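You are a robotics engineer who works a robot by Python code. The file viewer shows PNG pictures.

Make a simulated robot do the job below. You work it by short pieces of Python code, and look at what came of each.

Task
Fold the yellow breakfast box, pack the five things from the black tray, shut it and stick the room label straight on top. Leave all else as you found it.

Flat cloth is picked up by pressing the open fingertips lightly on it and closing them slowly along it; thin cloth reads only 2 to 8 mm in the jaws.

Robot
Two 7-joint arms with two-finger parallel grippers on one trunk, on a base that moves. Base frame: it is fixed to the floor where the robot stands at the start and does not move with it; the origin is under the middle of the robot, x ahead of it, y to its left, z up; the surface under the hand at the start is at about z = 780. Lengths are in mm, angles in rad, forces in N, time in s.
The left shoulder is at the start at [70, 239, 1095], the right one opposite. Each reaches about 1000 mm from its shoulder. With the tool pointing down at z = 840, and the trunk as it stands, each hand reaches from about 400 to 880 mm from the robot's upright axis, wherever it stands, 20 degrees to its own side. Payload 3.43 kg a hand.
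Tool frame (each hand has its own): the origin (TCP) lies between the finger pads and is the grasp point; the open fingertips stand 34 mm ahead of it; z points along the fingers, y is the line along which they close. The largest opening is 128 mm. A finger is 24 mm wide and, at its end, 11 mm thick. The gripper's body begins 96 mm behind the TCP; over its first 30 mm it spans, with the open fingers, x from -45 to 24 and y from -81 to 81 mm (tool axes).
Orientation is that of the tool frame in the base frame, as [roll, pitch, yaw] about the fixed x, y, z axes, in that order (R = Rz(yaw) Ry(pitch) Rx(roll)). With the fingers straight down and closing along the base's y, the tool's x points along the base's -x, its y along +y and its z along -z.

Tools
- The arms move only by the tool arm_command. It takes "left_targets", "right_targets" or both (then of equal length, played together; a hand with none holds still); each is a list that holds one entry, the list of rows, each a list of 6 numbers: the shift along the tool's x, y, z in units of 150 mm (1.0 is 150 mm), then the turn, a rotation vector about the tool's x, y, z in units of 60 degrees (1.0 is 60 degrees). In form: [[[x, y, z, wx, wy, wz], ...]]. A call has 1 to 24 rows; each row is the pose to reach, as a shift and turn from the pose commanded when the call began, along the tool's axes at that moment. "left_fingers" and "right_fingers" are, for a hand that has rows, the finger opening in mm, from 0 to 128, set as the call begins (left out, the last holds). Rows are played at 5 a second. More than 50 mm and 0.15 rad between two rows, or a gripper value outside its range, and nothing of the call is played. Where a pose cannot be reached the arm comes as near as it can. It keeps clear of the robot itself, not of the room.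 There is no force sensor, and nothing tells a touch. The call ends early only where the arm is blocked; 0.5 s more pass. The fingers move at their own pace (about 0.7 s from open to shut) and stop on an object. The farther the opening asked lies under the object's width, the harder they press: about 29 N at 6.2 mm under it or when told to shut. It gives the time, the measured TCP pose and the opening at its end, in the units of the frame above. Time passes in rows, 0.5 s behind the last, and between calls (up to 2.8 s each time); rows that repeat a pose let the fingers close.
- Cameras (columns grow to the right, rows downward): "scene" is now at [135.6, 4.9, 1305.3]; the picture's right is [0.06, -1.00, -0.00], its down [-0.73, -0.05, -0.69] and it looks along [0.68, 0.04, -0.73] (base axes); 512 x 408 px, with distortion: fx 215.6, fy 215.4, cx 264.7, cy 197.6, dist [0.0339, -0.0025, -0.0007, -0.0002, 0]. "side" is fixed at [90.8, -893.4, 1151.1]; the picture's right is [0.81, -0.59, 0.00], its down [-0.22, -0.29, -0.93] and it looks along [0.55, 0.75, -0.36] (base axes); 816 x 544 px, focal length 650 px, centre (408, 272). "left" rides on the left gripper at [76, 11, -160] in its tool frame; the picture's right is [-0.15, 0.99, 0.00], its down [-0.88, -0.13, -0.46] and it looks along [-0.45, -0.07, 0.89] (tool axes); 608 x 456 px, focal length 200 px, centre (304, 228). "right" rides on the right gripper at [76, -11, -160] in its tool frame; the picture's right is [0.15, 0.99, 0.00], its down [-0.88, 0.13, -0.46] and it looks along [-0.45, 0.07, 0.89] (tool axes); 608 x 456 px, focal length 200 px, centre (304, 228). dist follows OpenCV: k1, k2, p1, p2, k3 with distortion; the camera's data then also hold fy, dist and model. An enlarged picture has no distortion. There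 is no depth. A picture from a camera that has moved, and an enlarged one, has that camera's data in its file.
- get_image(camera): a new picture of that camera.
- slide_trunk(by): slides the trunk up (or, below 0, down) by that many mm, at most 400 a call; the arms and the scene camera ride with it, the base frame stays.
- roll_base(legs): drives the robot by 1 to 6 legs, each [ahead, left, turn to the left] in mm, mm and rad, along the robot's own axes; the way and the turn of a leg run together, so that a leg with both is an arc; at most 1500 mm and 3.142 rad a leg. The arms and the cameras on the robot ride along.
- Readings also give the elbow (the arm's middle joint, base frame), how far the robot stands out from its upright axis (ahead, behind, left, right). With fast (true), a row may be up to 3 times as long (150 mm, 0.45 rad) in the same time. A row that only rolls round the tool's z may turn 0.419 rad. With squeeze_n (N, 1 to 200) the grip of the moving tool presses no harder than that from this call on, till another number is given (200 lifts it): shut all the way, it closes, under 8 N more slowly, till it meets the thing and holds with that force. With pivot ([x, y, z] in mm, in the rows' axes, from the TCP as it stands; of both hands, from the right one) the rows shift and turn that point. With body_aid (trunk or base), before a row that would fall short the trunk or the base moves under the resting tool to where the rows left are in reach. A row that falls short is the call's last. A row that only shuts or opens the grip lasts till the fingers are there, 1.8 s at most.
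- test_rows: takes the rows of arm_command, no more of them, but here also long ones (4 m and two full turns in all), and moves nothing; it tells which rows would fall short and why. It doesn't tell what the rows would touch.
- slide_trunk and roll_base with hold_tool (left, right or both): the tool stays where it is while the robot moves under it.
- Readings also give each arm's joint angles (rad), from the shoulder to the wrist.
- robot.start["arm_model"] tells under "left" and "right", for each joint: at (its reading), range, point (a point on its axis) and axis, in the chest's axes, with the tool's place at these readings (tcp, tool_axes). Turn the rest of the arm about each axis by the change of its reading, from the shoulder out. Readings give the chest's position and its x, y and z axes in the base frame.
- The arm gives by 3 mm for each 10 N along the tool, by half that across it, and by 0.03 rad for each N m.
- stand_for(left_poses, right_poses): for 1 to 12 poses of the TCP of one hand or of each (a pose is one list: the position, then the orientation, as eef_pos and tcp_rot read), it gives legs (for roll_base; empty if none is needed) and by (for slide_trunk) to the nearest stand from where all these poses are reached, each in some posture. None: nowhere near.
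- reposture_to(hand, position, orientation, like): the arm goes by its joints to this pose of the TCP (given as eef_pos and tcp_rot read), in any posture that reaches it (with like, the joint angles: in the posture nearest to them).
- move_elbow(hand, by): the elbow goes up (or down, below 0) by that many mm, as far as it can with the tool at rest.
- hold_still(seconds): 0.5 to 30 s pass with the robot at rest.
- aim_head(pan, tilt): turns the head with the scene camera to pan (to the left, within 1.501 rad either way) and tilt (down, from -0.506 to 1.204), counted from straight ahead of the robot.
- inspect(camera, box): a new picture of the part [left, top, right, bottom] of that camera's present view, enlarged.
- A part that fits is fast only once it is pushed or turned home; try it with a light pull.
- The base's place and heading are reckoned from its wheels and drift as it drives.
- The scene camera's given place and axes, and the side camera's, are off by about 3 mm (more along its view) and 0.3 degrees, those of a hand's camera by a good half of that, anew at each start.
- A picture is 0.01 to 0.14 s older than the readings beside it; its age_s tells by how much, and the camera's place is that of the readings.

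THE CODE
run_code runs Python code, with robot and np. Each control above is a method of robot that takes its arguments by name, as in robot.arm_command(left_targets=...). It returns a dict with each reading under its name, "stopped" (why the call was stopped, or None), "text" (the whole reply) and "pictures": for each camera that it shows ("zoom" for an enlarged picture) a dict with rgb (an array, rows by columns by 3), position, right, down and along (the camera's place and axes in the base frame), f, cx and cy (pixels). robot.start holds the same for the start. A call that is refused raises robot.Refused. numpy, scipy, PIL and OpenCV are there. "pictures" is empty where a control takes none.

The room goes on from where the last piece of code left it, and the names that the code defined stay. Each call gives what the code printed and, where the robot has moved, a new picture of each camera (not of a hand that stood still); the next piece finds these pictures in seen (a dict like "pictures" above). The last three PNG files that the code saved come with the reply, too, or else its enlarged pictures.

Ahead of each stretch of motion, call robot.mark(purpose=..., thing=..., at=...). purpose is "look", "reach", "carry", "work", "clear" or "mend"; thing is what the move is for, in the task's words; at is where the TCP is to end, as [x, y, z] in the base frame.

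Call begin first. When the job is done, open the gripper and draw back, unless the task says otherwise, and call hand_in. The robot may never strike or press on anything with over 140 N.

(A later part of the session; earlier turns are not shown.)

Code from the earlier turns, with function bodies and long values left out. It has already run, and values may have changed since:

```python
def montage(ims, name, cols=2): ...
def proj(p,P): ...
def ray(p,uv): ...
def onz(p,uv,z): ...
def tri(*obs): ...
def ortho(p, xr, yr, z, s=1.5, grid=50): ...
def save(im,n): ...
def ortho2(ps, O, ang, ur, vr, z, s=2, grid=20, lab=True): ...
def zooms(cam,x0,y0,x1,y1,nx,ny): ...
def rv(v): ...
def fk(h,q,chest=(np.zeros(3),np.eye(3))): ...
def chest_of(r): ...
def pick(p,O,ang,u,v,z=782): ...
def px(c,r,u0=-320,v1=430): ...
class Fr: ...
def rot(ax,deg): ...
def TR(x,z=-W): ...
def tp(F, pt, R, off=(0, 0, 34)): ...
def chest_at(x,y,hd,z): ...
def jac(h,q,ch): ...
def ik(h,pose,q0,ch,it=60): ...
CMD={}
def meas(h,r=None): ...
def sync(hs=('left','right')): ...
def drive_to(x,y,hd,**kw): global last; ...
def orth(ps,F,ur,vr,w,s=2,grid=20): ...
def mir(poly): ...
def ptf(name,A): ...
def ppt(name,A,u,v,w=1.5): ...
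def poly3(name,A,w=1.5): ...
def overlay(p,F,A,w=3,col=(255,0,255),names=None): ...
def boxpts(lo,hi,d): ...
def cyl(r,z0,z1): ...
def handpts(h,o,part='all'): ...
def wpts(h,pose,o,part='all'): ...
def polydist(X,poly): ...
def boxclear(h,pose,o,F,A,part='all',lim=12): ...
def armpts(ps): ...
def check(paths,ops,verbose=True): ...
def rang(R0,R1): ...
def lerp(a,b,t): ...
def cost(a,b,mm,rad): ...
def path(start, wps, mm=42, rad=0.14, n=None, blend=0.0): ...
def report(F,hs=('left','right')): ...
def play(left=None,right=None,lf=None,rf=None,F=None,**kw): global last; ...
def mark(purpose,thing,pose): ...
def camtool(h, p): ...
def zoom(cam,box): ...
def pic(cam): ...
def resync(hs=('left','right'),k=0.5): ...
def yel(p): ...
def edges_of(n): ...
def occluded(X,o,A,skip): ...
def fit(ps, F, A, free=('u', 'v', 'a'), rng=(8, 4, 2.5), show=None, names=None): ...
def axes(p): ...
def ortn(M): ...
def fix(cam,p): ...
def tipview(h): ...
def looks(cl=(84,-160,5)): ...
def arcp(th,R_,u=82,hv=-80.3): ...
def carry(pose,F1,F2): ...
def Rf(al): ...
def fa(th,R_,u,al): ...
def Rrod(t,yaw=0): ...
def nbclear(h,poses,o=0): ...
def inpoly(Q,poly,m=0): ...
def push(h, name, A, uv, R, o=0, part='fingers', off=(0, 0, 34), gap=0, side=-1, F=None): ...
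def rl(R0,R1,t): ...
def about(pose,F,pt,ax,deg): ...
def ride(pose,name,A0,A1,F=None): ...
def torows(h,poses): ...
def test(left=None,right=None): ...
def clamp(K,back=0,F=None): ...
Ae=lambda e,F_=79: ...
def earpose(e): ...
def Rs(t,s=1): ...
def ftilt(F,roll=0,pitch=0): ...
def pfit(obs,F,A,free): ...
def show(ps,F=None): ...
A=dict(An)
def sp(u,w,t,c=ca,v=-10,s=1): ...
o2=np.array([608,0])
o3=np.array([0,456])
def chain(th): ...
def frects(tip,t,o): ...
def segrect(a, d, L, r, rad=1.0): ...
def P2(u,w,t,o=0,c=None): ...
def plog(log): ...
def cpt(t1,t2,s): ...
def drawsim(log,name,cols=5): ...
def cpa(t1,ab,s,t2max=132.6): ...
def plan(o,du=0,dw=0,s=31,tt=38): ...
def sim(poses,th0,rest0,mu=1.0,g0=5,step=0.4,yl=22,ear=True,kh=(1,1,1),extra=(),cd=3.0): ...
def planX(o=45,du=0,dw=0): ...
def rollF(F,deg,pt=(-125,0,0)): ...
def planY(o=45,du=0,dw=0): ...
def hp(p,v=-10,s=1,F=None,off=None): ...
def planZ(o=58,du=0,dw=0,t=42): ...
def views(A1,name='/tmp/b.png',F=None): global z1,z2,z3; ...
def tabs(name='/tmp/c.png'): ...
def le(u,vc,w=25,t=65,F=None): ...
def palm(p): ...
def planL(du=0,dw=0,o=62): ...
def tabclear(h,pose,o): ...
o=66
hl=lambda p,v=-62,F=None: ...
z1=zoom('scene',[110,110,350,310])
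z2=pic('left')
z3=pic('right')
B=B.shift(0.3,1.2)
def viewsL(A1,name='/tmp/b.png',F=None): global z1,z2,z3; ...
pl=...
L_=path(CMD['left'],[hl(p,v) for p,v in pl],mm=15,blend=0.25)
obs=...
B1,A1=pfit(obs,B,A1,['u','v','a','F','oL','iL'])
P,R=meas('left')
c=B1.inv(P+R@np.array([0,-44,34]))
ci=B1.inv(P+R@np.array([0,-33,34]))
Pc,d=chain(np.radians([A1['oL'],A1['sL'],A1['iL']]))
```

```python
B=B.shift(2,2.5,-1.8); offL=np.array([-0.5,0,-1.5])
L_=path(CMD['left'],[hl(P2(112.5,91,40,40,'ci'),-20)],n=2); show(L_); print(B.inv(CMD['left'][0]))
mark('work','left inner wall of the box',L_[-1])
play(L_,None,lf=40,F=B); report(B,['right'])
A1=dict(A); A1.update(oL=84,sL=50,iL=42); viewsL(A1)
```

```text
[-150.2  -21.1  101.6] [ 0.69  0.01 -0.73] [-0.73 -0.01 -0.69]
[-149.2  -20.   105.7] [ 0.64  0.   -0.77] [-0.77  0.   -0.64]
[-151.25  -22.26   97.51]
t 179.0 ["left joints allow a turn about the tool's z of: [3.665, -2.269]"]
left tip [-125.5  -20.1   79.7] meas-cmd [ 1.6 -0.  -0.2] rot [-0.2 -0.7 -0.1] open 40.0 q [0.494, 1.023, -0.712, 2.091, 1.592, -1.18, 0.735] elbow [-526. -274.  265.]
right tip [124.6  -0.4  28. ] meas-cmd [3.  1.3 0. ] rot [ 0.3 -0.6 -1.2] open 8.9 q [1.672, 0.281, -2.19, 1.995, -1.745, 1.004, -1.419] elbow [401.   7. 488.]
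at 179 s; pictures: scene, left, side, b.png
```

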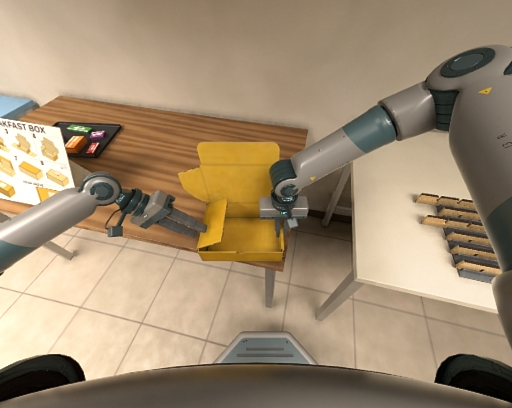

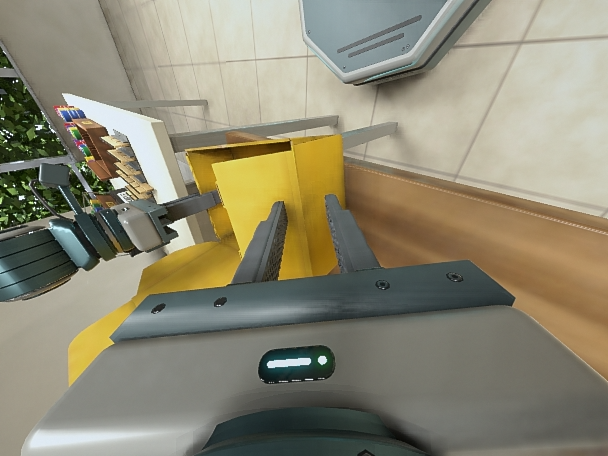

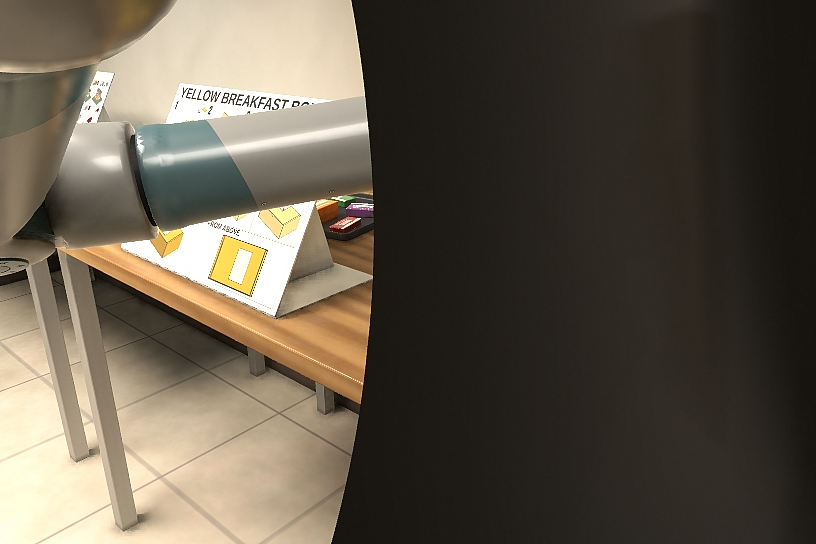

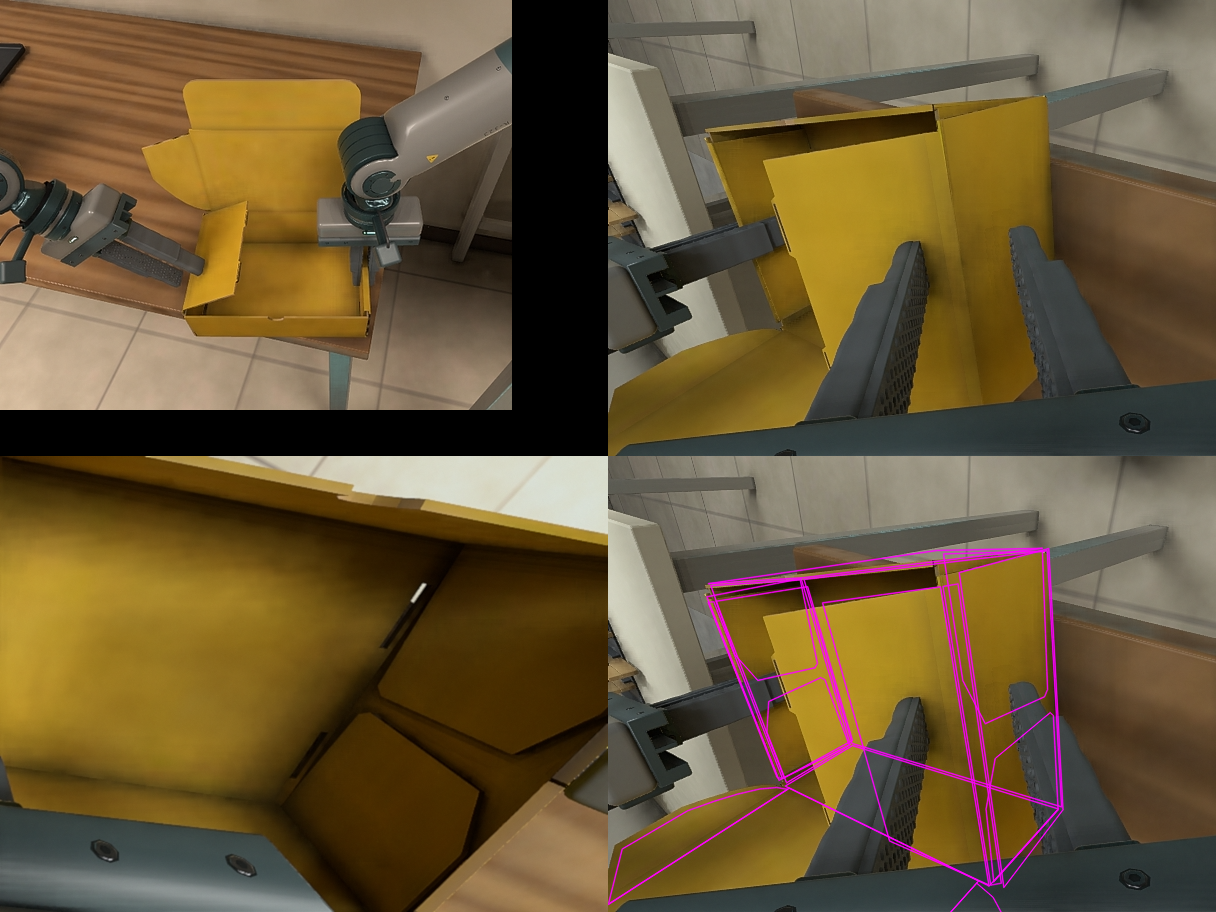

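```python
def finger_s(B1,A1,o):
    P,R=meas('left'); ci=B1.inv(P+R@np.array([0,-o/2,34])); co=B1.inv(P+R@np.array([0,o/2,34])); Pc,d=chain(np.radians([A1['oL'],A1['sL'],A1['iL']]))
    print('inner',ci.round(1),'outer',co.round(1),'chain',Pc.round(1).tolist(),'s',((ci[[0,2]]*[-1,1]-Pc[2])@d[2]).round(1),'n',np.cross(d[2],ci[[0,2]]*[-1,1]-Pc[2]).round(1),'abs',round(A1['oL']+A1['sL']+A1['iL']))
obs=[(z2,'F',(-123,-162,1.5),np.array((933,108))-o2),(z2,'F',(123,-162,1.5),np.array((707,131))-o2),(z2,'oL',(-125.3,-83,0),np.array((1046,97))-o2),(z2,'oL',(-207.7,-83,0),np.array((939,113))-o2),(z2,'iL',(-293,-76,0),np.array((764,161))-o2),
(z3,'floor',(-119.4,-60.5,3),np.array((424,584))-o3),(z3,'floor',(-119.4,-27,3),np.array((383,647))-o3),(z3,'floor',(-119.4,27,3),np.array((324,733))-o3),(z3,'floor',(-119.4,60.5,3),np.array((293,777))-o3),
(z1,'iL',(-293,76,0),np.array((247,201))),(z1,'iL',(-293,-76,0),np.array((234,294))),(z1,'F',(123,-162,1.5),np.array((368,316)))]
A1.update(oL=88,sL=38,iL=32)
B1,A1=pfit(obs,B,A1,['u','v','a','F','oL','iL']); finger_s(B1,A1,40)
zz=zoom('left',[240,170,350,250]); montage([overlay(z2,B1,A1,w=0),zz['rgb']],'/tmp/a.png')
```

```text
pfit {'u': 3.8, 'v': -0.1, 'a': -0.5, 'F': 86.0, 'oL': 87.8, 'iL': 26.7} res 4.9
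inner [-113.9  -21.    92.7] outer [-144.3  -21.2   66.7] chain [[125.3, 1.5], [128.4, 83.8], [124.9, 88.7], [54.5, 125.3]] s 11.6 n 1.5 abs 153
at 179 s; pictures: a.png
```

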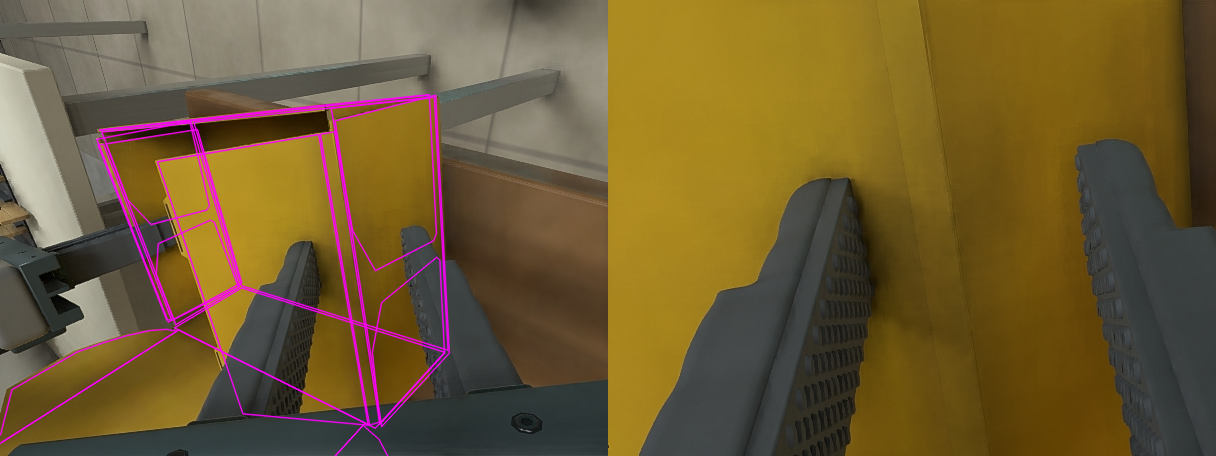

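```python
B=B.shift(3,0,-0.4); offL=np.array([0.5,0,-0.8]); o=44
pl=[P2(104,98.5,40,o,'ci'),P2(95,101,41,o,'ci'),P2(99,92.5,37,o,'ci')]
L_=path(CMD['left'],[hl(p,-20) for p in pl],mm=7,blend=0.15); show(L_)
mark('work','left inner wall of the box',L_[-1])
play(L_,None,lf=o,F=B); report(B,['right'])
A1=dict(A); A1.update(oL=84,sL=50,iL=42); viewsL(A1)
```

```text
[-146.5  -20.4  109.1] [ 0.64  0.   -0.77] [-0.77 -0.   -0.64]
[-140.7  -20.   111.7] [ 0.65 -0.   -0.76] [-0.76  0.   -0.65]
[-134.9  -20.   112.6] [ 0.65 -0.   -0.76] [-0.76 -0.   -0.65]
[-137.5  -20.   107.2] [ 0.6 -0.  -0.8] [-0.8  0.  -0.6]
t 180.4 ["left joints allow a turn about the tool's z of: [3.84, -2.094]"]
left tip [-115.2  -19.1   81.1] meas-cmd [1.7 0.8 0.9] rot [ 0.2 -0.4  0.1] open 44.6 q [0.543, 0.986, -0.745, 2.129, 1.51, -1.229, 0.836] elbow [-516. -261.  259.]
right tip [119.8  -1.   28.9] meas-cmd [ 1.1 -0.   0.9] rot [ 0.2 -0.6 -0.7] open 8.8 q [1.672, 0.278, -2.19, 1.995, -1.744, 1.004, -1.426] elbow [399.  11. 488.]
at 180 s; pictures: scene, left, side, b.png
```

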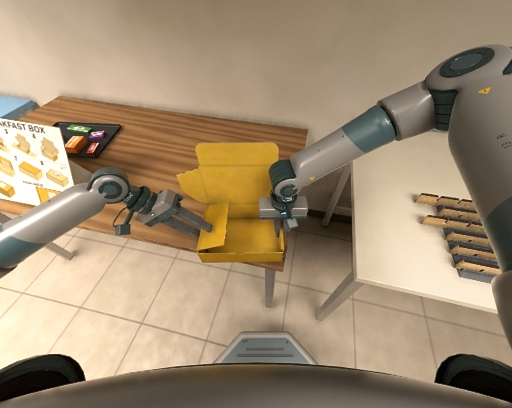

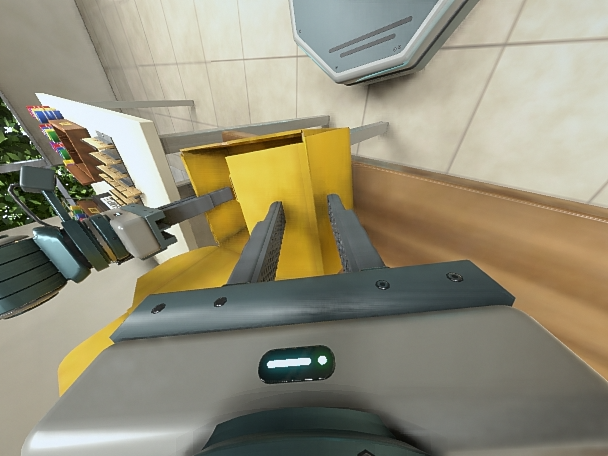

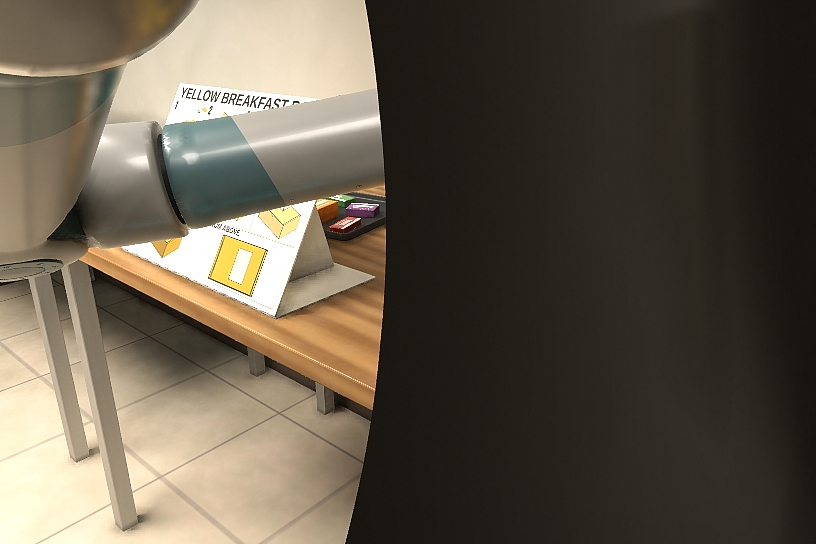

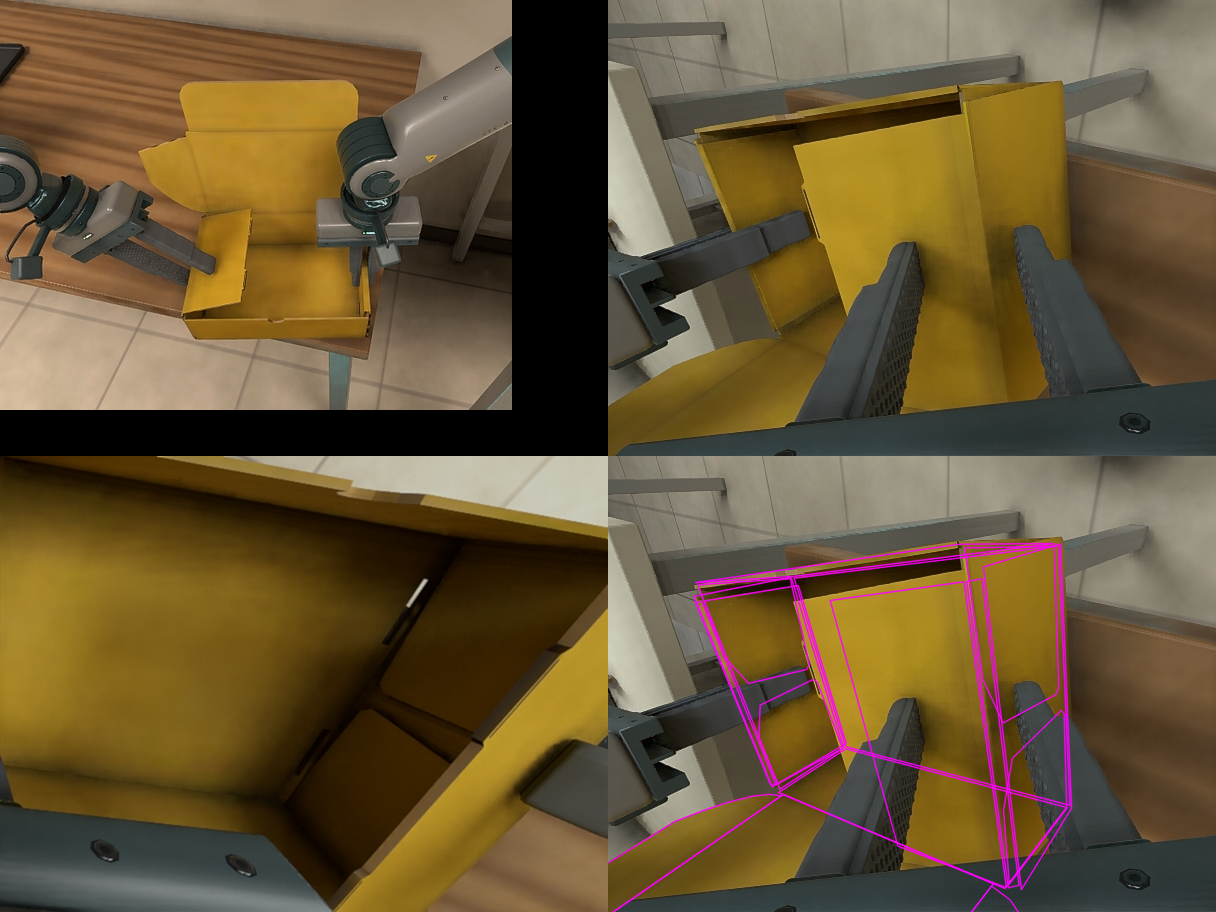

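```python
obs=[(z2,'F',(-123,-162,1.5),np.array((958,89))-o2),(z2,'F',(123,-162,1.5),np.array((696,131))-o2),(z2,'oL',(-125.3,-83,0),np.array((1062,82))-o2),(z2,'oL',(-207.7,-83,0),np.array((967,99))-o2),(z2,'iL',(-293,-76,0),np.array((795,146))-o2),
(z3,'floor',(-119.4,-60.5,3),np.array((426,580))-o3),(z3,'floor',(-119.4,-27,3),np.array((386,643))-o3),(z3,'floor',(-119.4,27,3),np.array((326,731))-o3),(z3,'floor',(-119.4,60.5,3),np.array((296,773))-o3),
(z1,'iL',(-293,76,0),np.array((251,209))),(z1,'iL',(-293,-76,0),np.array((241,302))),(z1,'F',(123,-162,1.5),np.array((368,317)))]
A1.update(oL=87,sL=44,iL=38)
B1,A1=pfit(obs,B,A1,['u','v','a','F','oL','iL']); finger_s(B1,A1,44.6)
save(overlay(z2,B1,A1,w=0),'/tmp/a.png')
```

```text
pfit {'u': -2.0, 'v': -2.6, 'a': 0.9, 'F': 86.1, 'oL': 88.8, 'iL': 31.8} res 3.2
inner [-95.7 -15.   94.7] outer [-131.1  -14.5   67.5] chain [[125.3, 1.5], [127.0, 83.9], [122.9, 88.3], [46.5, 109.3]] s 27.9 n 1.1 abs 165
at 180 s; pictures: a.png
```

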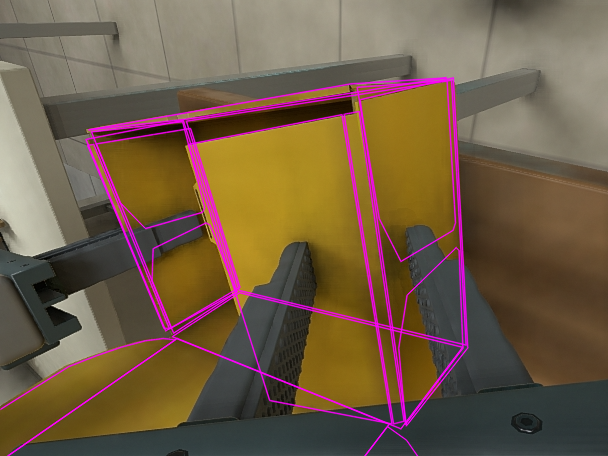

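```python
B=B1; A.update(F=86); offL=np.array([1.4,0.5,0.6]); o=40
pl=[P2(101,87,28,o,'ci'),P2(101.8,78.5,18,o,'ci'),P2(103.5,70,7,o,'ci')]
L_=path(CMD['left'],[hl(p,-13) for p in pl],mm=9,rad=0.10,blend=0.15); show(L_)
check({'left':L_},{'left':o})
if test(L_):
    mark('work','left inner wall of the box',L_[-1])
    play(L_,None,lf=o,F=B); report(B,['right'])
A1=dict(A); A1.update(oL=86,sL=68,iL=61); viewsL(A1)
```

```text
[-135.9  -14.3  107.1] [ 0.53 -0.   -0.85] [-0.85  0.01 -0.53]
[-135.7  -13.5  106.7] [ 0.45  0.   -0.89] [-0.89  0.   -0.45]
[-134.1  -13.5  105.3] [ 0.37  0.   -0.93] [-0.93  0.   -0.37]
[-132.4  -13.5  103.8] [ 0.29  0.   -0.96] [-0.96 -0.   -0.29]
[-130.6  -13.5  102.2] [ 0.21 -0.   -0.98] [-0.98  0.   -0.21]
[-128.9  -13.5  100.7] [ 0.12 -0.   -0.99] [-0.99  0.   -0.12]
check 6 rows {'hh': 100.4, 'arm': 144.5, 'sign': 311.2, 'ik': 0.0} {'left': array([ 0.81,  0.78, -1.  ,  2.2 ,  1.18, -1.74,  1.23]), 'right': array([ 1.67,  0.28, -2.19,  1.99, -1.74,  0.99, -1.45])}
every row is in reach
t 182.1 ["left joints allow a turn about the tool's z of: [4.363, -1.92]"]
left tip [-121.3  -14.    71.3] meas-cmd [ 3.1 -0.5  4.3] rot [-0.1 -0.7 -0.1] open 39.7 q [0.813, 0.775, -0.986, 2.213, 1.19, -1.744, 1.232] elbow [-454. -152.  254.]
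right tip [121.6  -0.3  28.6] meas-cmd [ 0.8 -0.2  0.6] rot [ 0.2 -0.6 -0.7] open 8.8 q [1.672, 0.278, -2.19, 1.995, -1.744, 1.004, -1.424] elbow [401.   7. 488.]
at 182 s; pictures: scene, left, side, b.png
```

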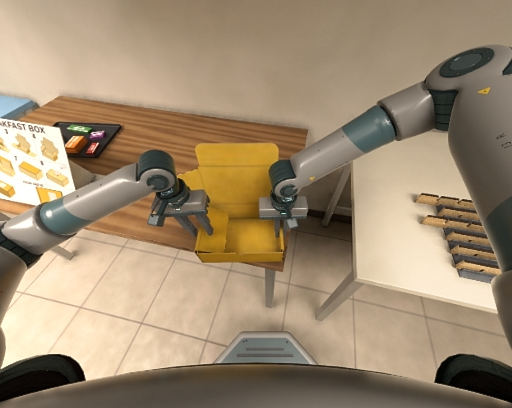

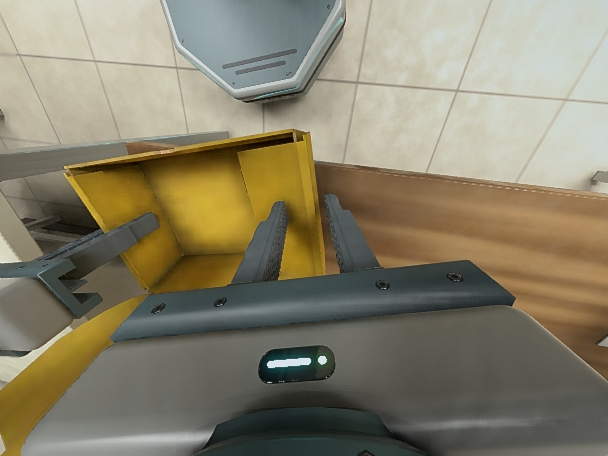

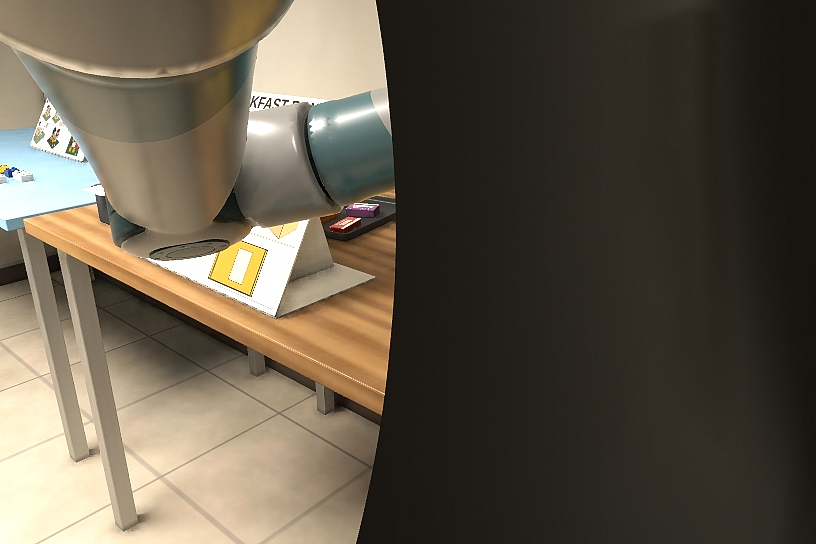

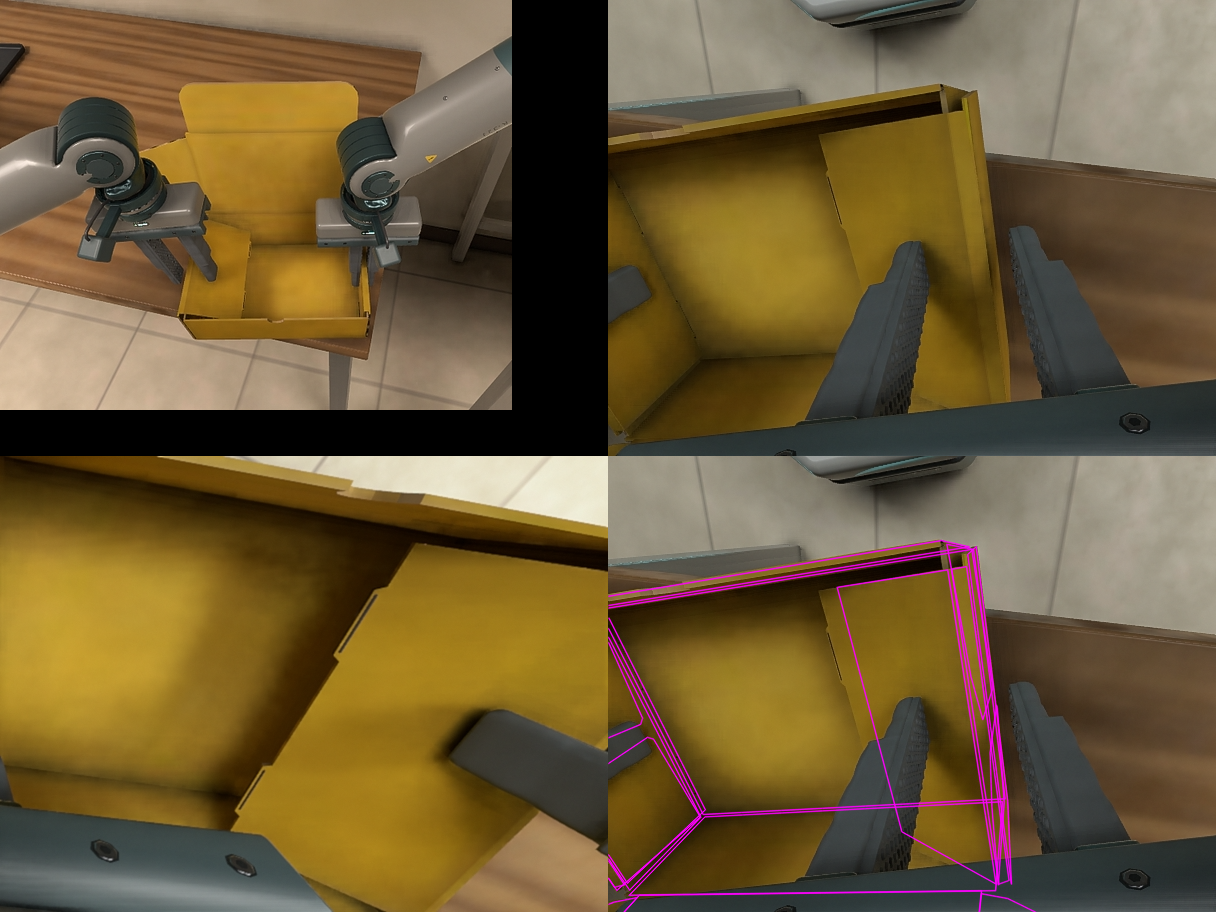

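```python
offL=np.array([2.2,0,2.0]); o=35
pl=[P2(100,66,3,o,'ci'),P2(97.5,55,0,o,'ci')]
L_=path(CMD['left'],[hl(p,-12) for p in pl],mm=7,rad=0.10,blend=0.15); show(L_)
mark('work','left inner wall of the box',L_[-1])
play(L_,None,lf=o,F=B); report(B,['right'])
A1=dict(A); A1.update(oL=87,sL=72,iL=68); viewsL(A1)
```

```text
[-123.2  -12.4   97.9] [ 0.07 -0.   -1.  ] [-1.   -0.   -0.07]
[-119.7  -12.    92.9] [ 0.03 -0.   -1.  ] [-1.    0.   -0.03]
[-117.2  -12.    87. ] [-0.  0. -1.] [-1. -0.  0.]
t 183.1 ["left joints allow a turn about the tool's z of: [4.538, -1.745]"]
left tip [-115.3  -10.9   53.2] meas-cmd [1.6 1.1 0.2] rot [ 0.  -0.5  0.2] open 35.1 q [0.922, 0.719, -1.171, 2.185, 1.141, -1.78, 1.335] elbow [-432. -126.  266.]
right tip [121.2  -0.3  29. ] meas-cmd [ 0.6 -0.   1. ] rot [ 0.1 -0.5 -0.7] open 8.8 q [1.674, 0.279, -2.189, 1.997, -1.744, 1.004, -1.424] elbow [401.   7. 488.]
at 183 s; pictures: scene, left, side, b.png
```

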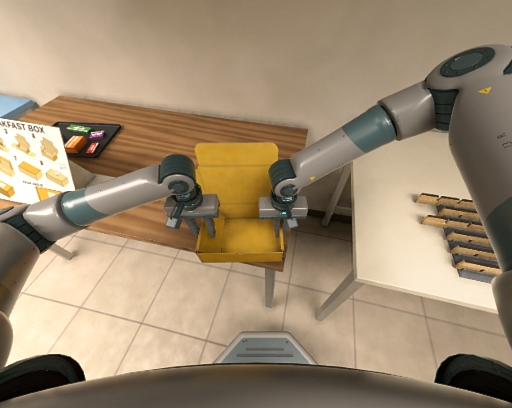

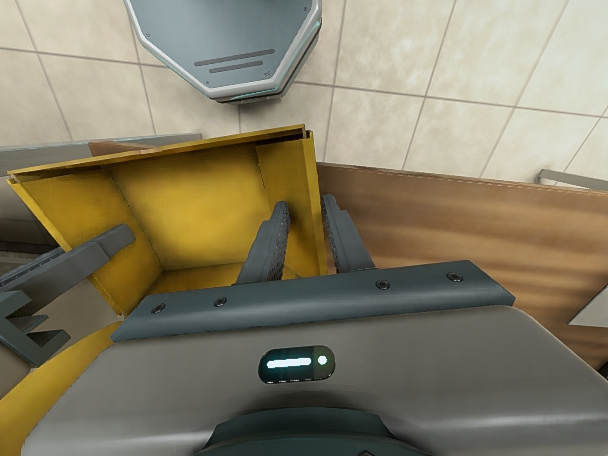

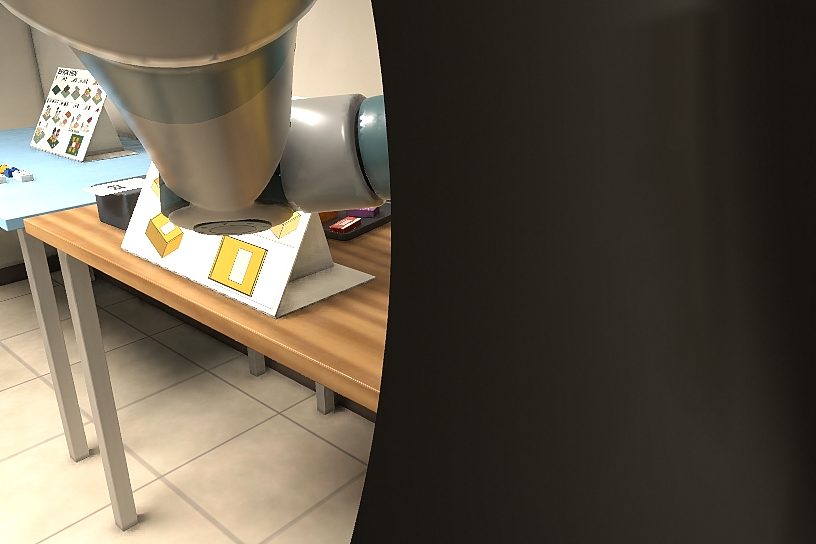

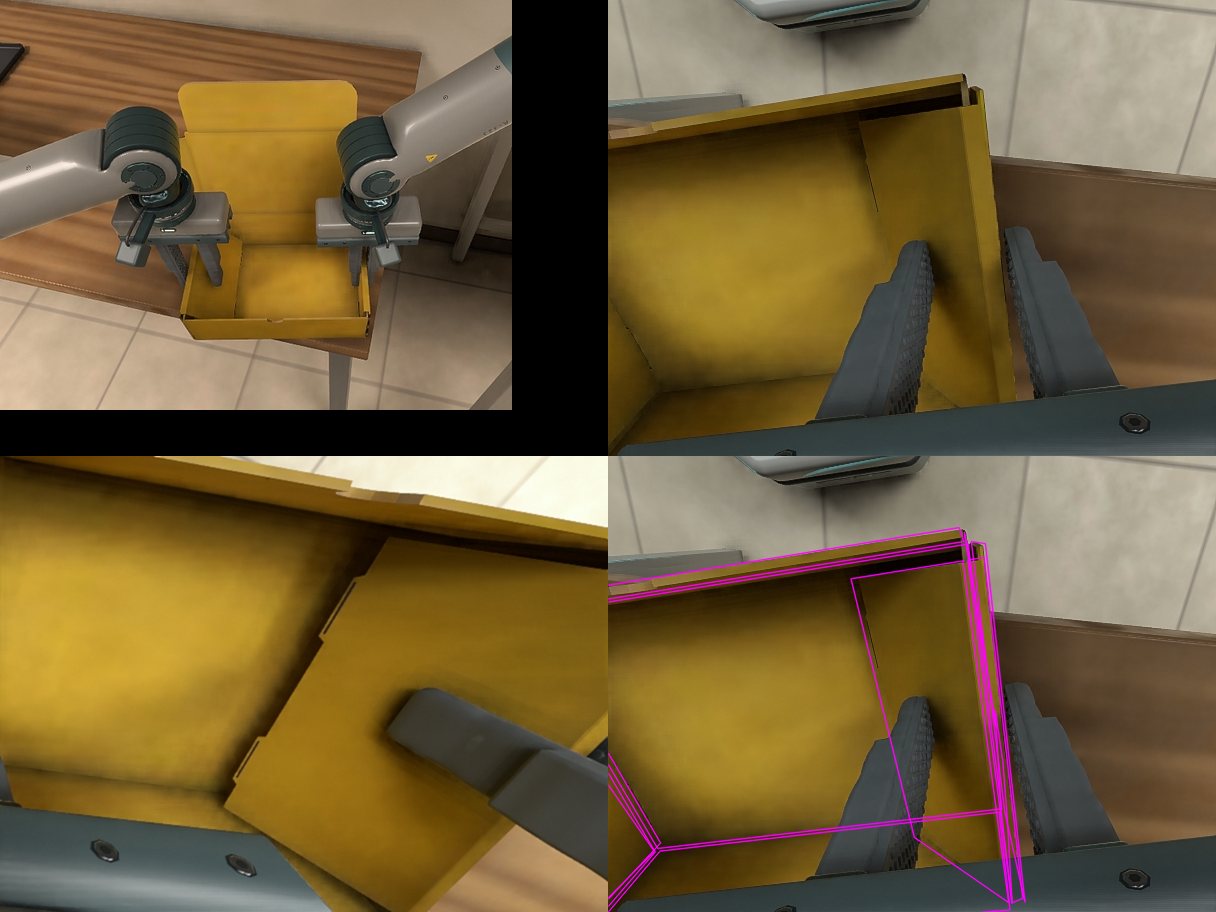

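```python
offL=np.array([1.7,0.8,0.3])
def lv(u,w,v=-10): return tp(B,np.array([u,v,w])-offL,Rs(0))
L_=path(CMD['left'],[lv(-113,35),lv(-112.3,14)],mm=11,blend=0.15)
mark('work','left inner wall of the box',L_[-1])
play(L_,None,F=B); report(B,['right'])
A1=dict(A); A1.update(oL=88,sL=84,iL=80); viewsL(A1)
```

```text
t 184.5 ["left joints allow a turn about the tool's z of: [4.538, -1.92]"]
left tip [-113.9  -10.4   14. ] meas-cmd [-0.   0.4  0.3] rot [-0.1 -0.2  0.2] open 35.1 q [0.867, 0.712, -1.206, 2.131, 1.061, -1.724, 1.297] elbow [-427. -134.  252.]
right tip [121.5  -0.4  28.8] meas-cmd [ 0.8 -0.2  0.8] rot [ 0.1 -0.5 -0.4] open 8.8 q [1.674, 0.278, -2.19, 1.997, -1.742, 1.004, -1.428] elbow [401.   7. 488.]
at 184 s; pictures: scene, left, side, b.png
```

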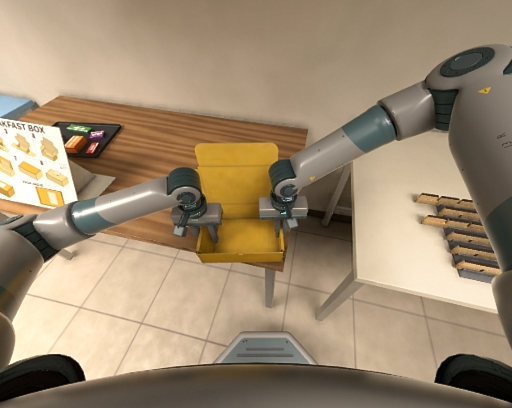

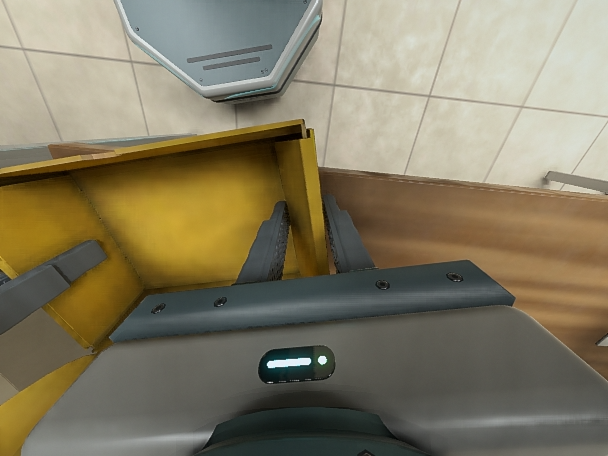

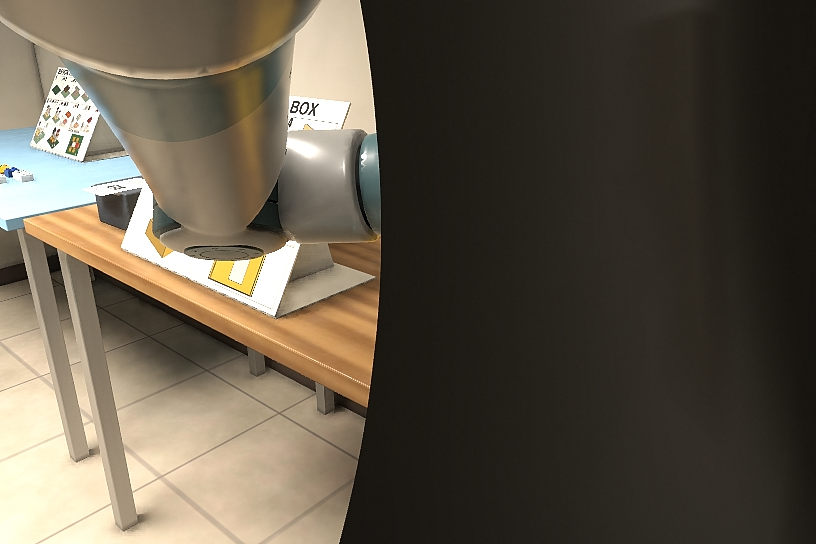

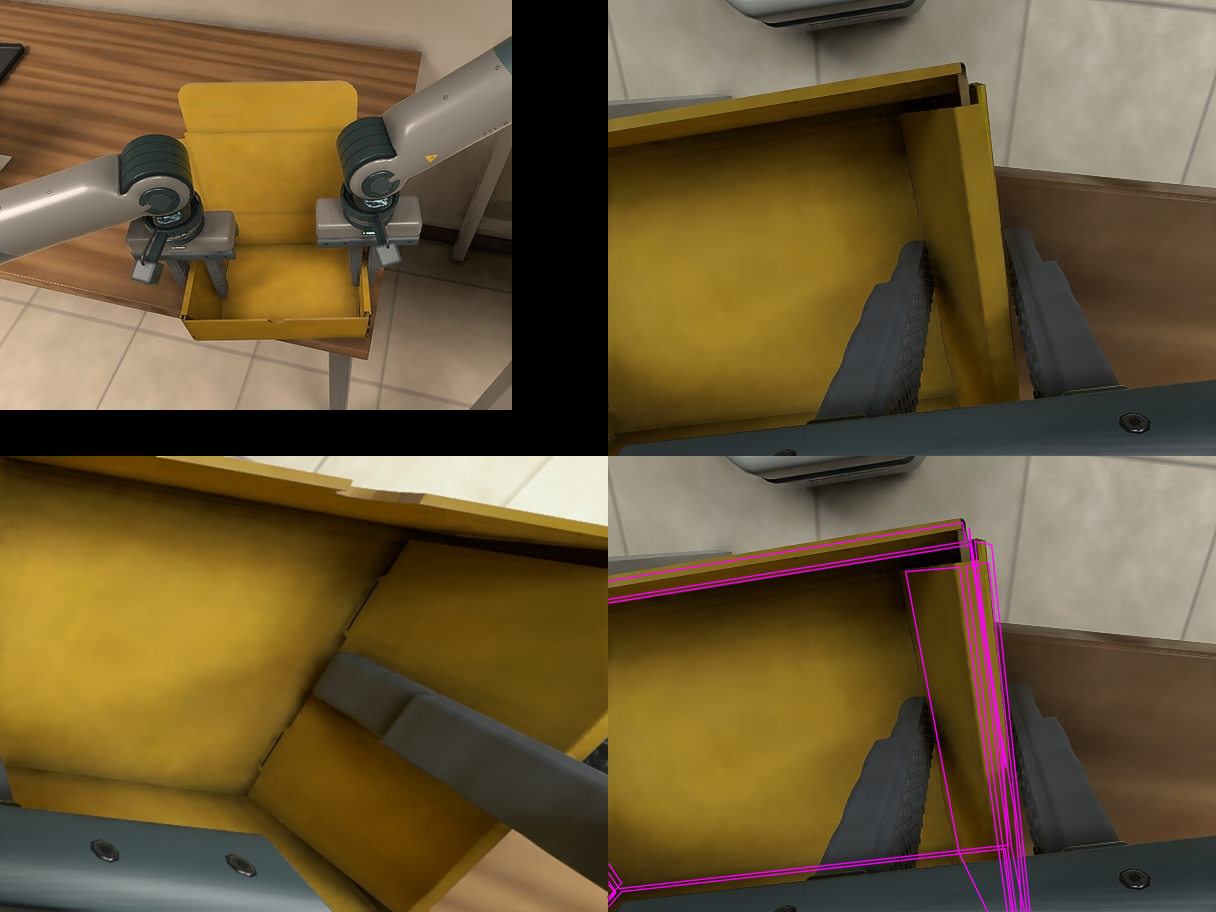

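```python
offL=np.array([0.5,0.5,0.3])
mark('work','left inner wall of the box',lv(-122,15))
play([lv(-117.3,15)]*2,None,lf=20,F=B,squeeze_n=28)
play([lv(-122,15)]*2,None,lf=4,F=B); report(B,['right'])
def tabsL(name='/tmp/c.png'):
    zs=[zoom('right',[500,165,560,215]),zoom('right',[460,230,520,280]),zoom('right',[420,130,608,330]),zoom('left',[240,100,380,230])]
    montage([z['rgb'] for z in zs],name)
tabsL()
```

```text
t 185.3 ["left joints allow a turn about the tool's z of: [4.538, -1.92]"]
left tip [-117.7  -11.3   14.9] meas-cmd [-0.5 -0.6  0.2] rot [-0.3 -1.   0.3] open 22.0 q [0.862, 0.726, -1.197, 2.133, 1.072, -1.709, 1.283] elbow [-434. -137.  252.]
t 186.0 ["left joints allow a turn about the tool's z of: [4.538, -1.92]"]
left tip [-121.3  -10.5   15.5] meas-cmd [1.  0.1 0.8] rot [-0.2 -0.4  0.3] open 10.0 q [0.864, 0.731, -1.199, 2.135, 1.068, -1.714, 1.279] elbow [-437. -139.  251.]
right tip [122.6   0.3  27.7] meas-cmd [ 2.   0.5 -0.3] rot [ 0.1 -0.5 -0.4] open 8.8 q [1.674, 0.279, -2.19, 1.995, -1.742, 1.004, -1.428] elbow [401.   7. 488.]
at 186 s; pictures: scene, left, side, c.png
```

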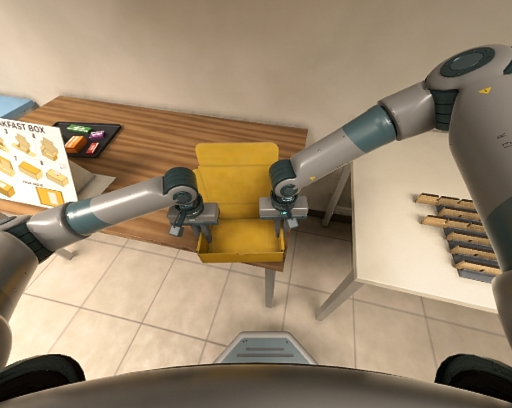

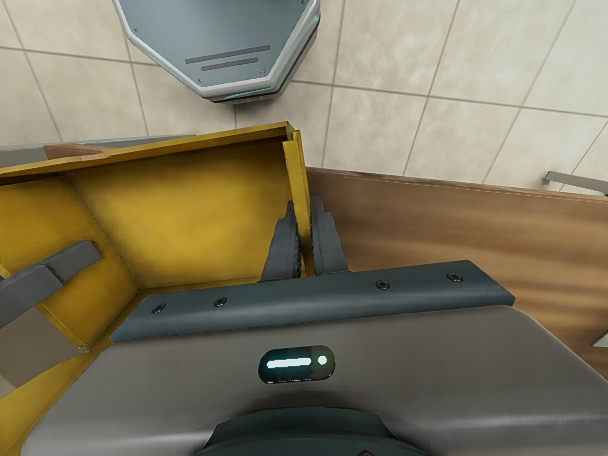

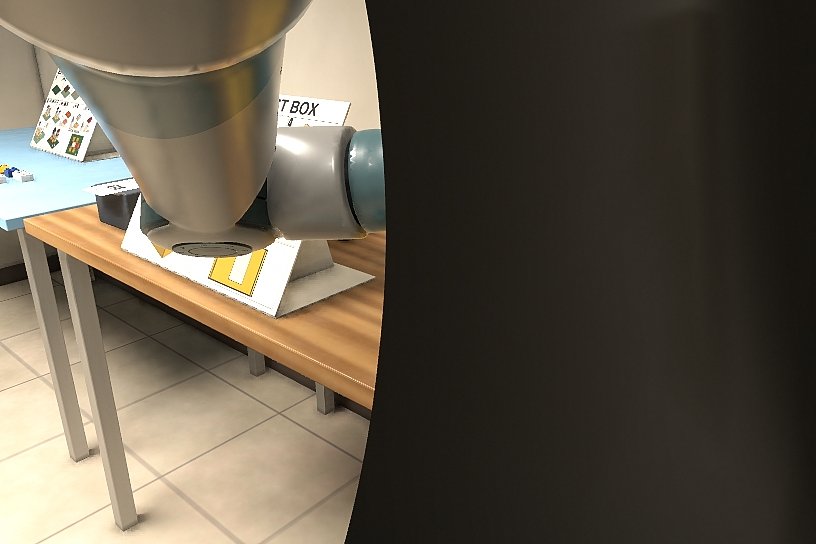

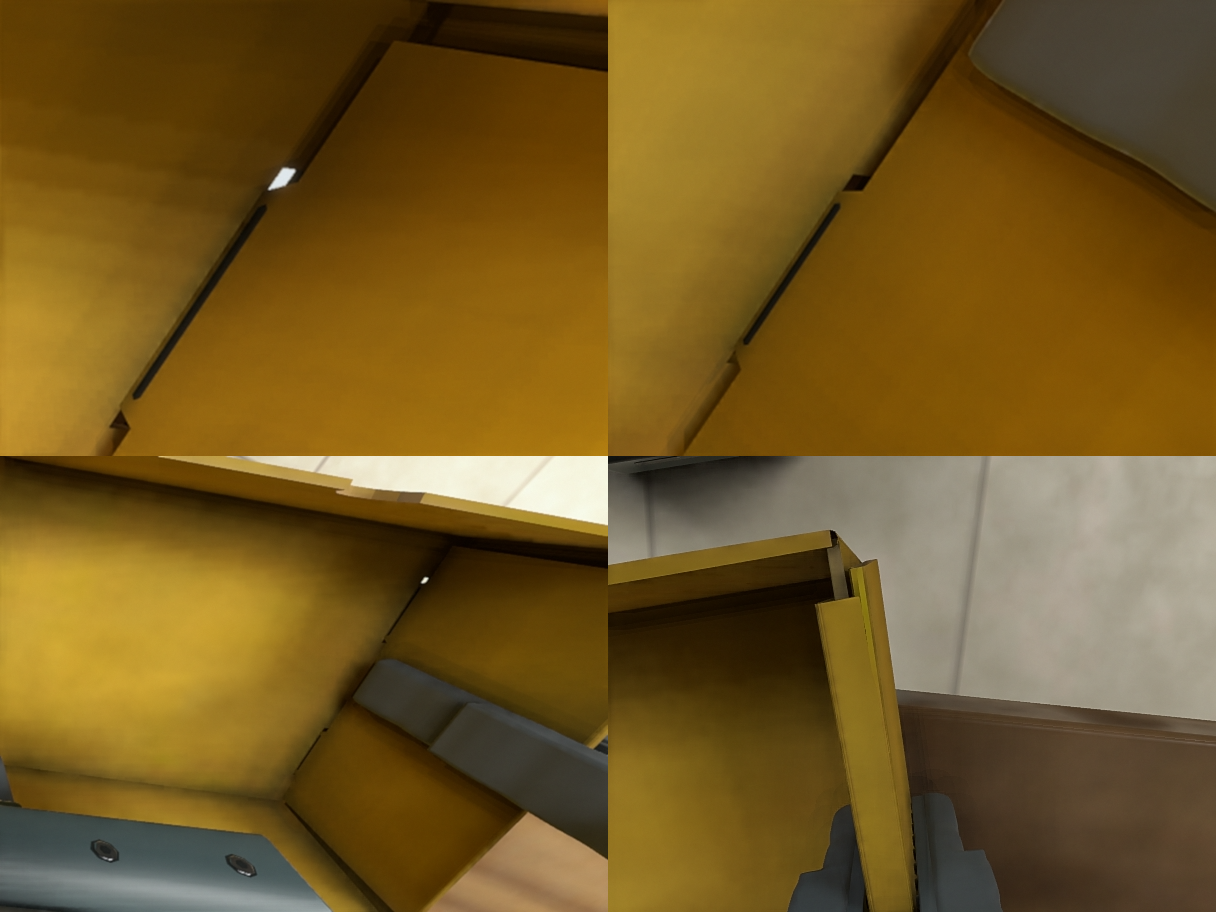

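```python
tgt=lv(-122,-4)
mark('work','left inner wall of the box',tgt)
play([CMD['left']]+path(CMD['left'],[tgt],n=4),None,lf=0,F=B,squeeze_n=200); report(B,['right'])
tabsL()
```

```text
t 187.5 ["left joints allow a turn about the tool's z of: [4.538, -1.92]"]
left tip [-122.3   -8.4    9.5] meas-cmd [ 0.2  1.8 13.8] rot [0.4 0.1 0.3] open 9.0 q [0.855, 0.726, -1.208, 2.119, 1.044, -1.707, 1.271] elbow [-434. -140.  252.]
right tip [123.   -0.3  28. ] meas-cmd [ 2.2 -0.1  0. ] rot [ 0.2 -0.7 -0.7] open 8.8 q [1.672, 0.278, -2.19, 1.988, -1.737, 1.004, -1.433] elbow [401.   7. 488.]
at 188 s; pictures: scene, left, side, c.png
```

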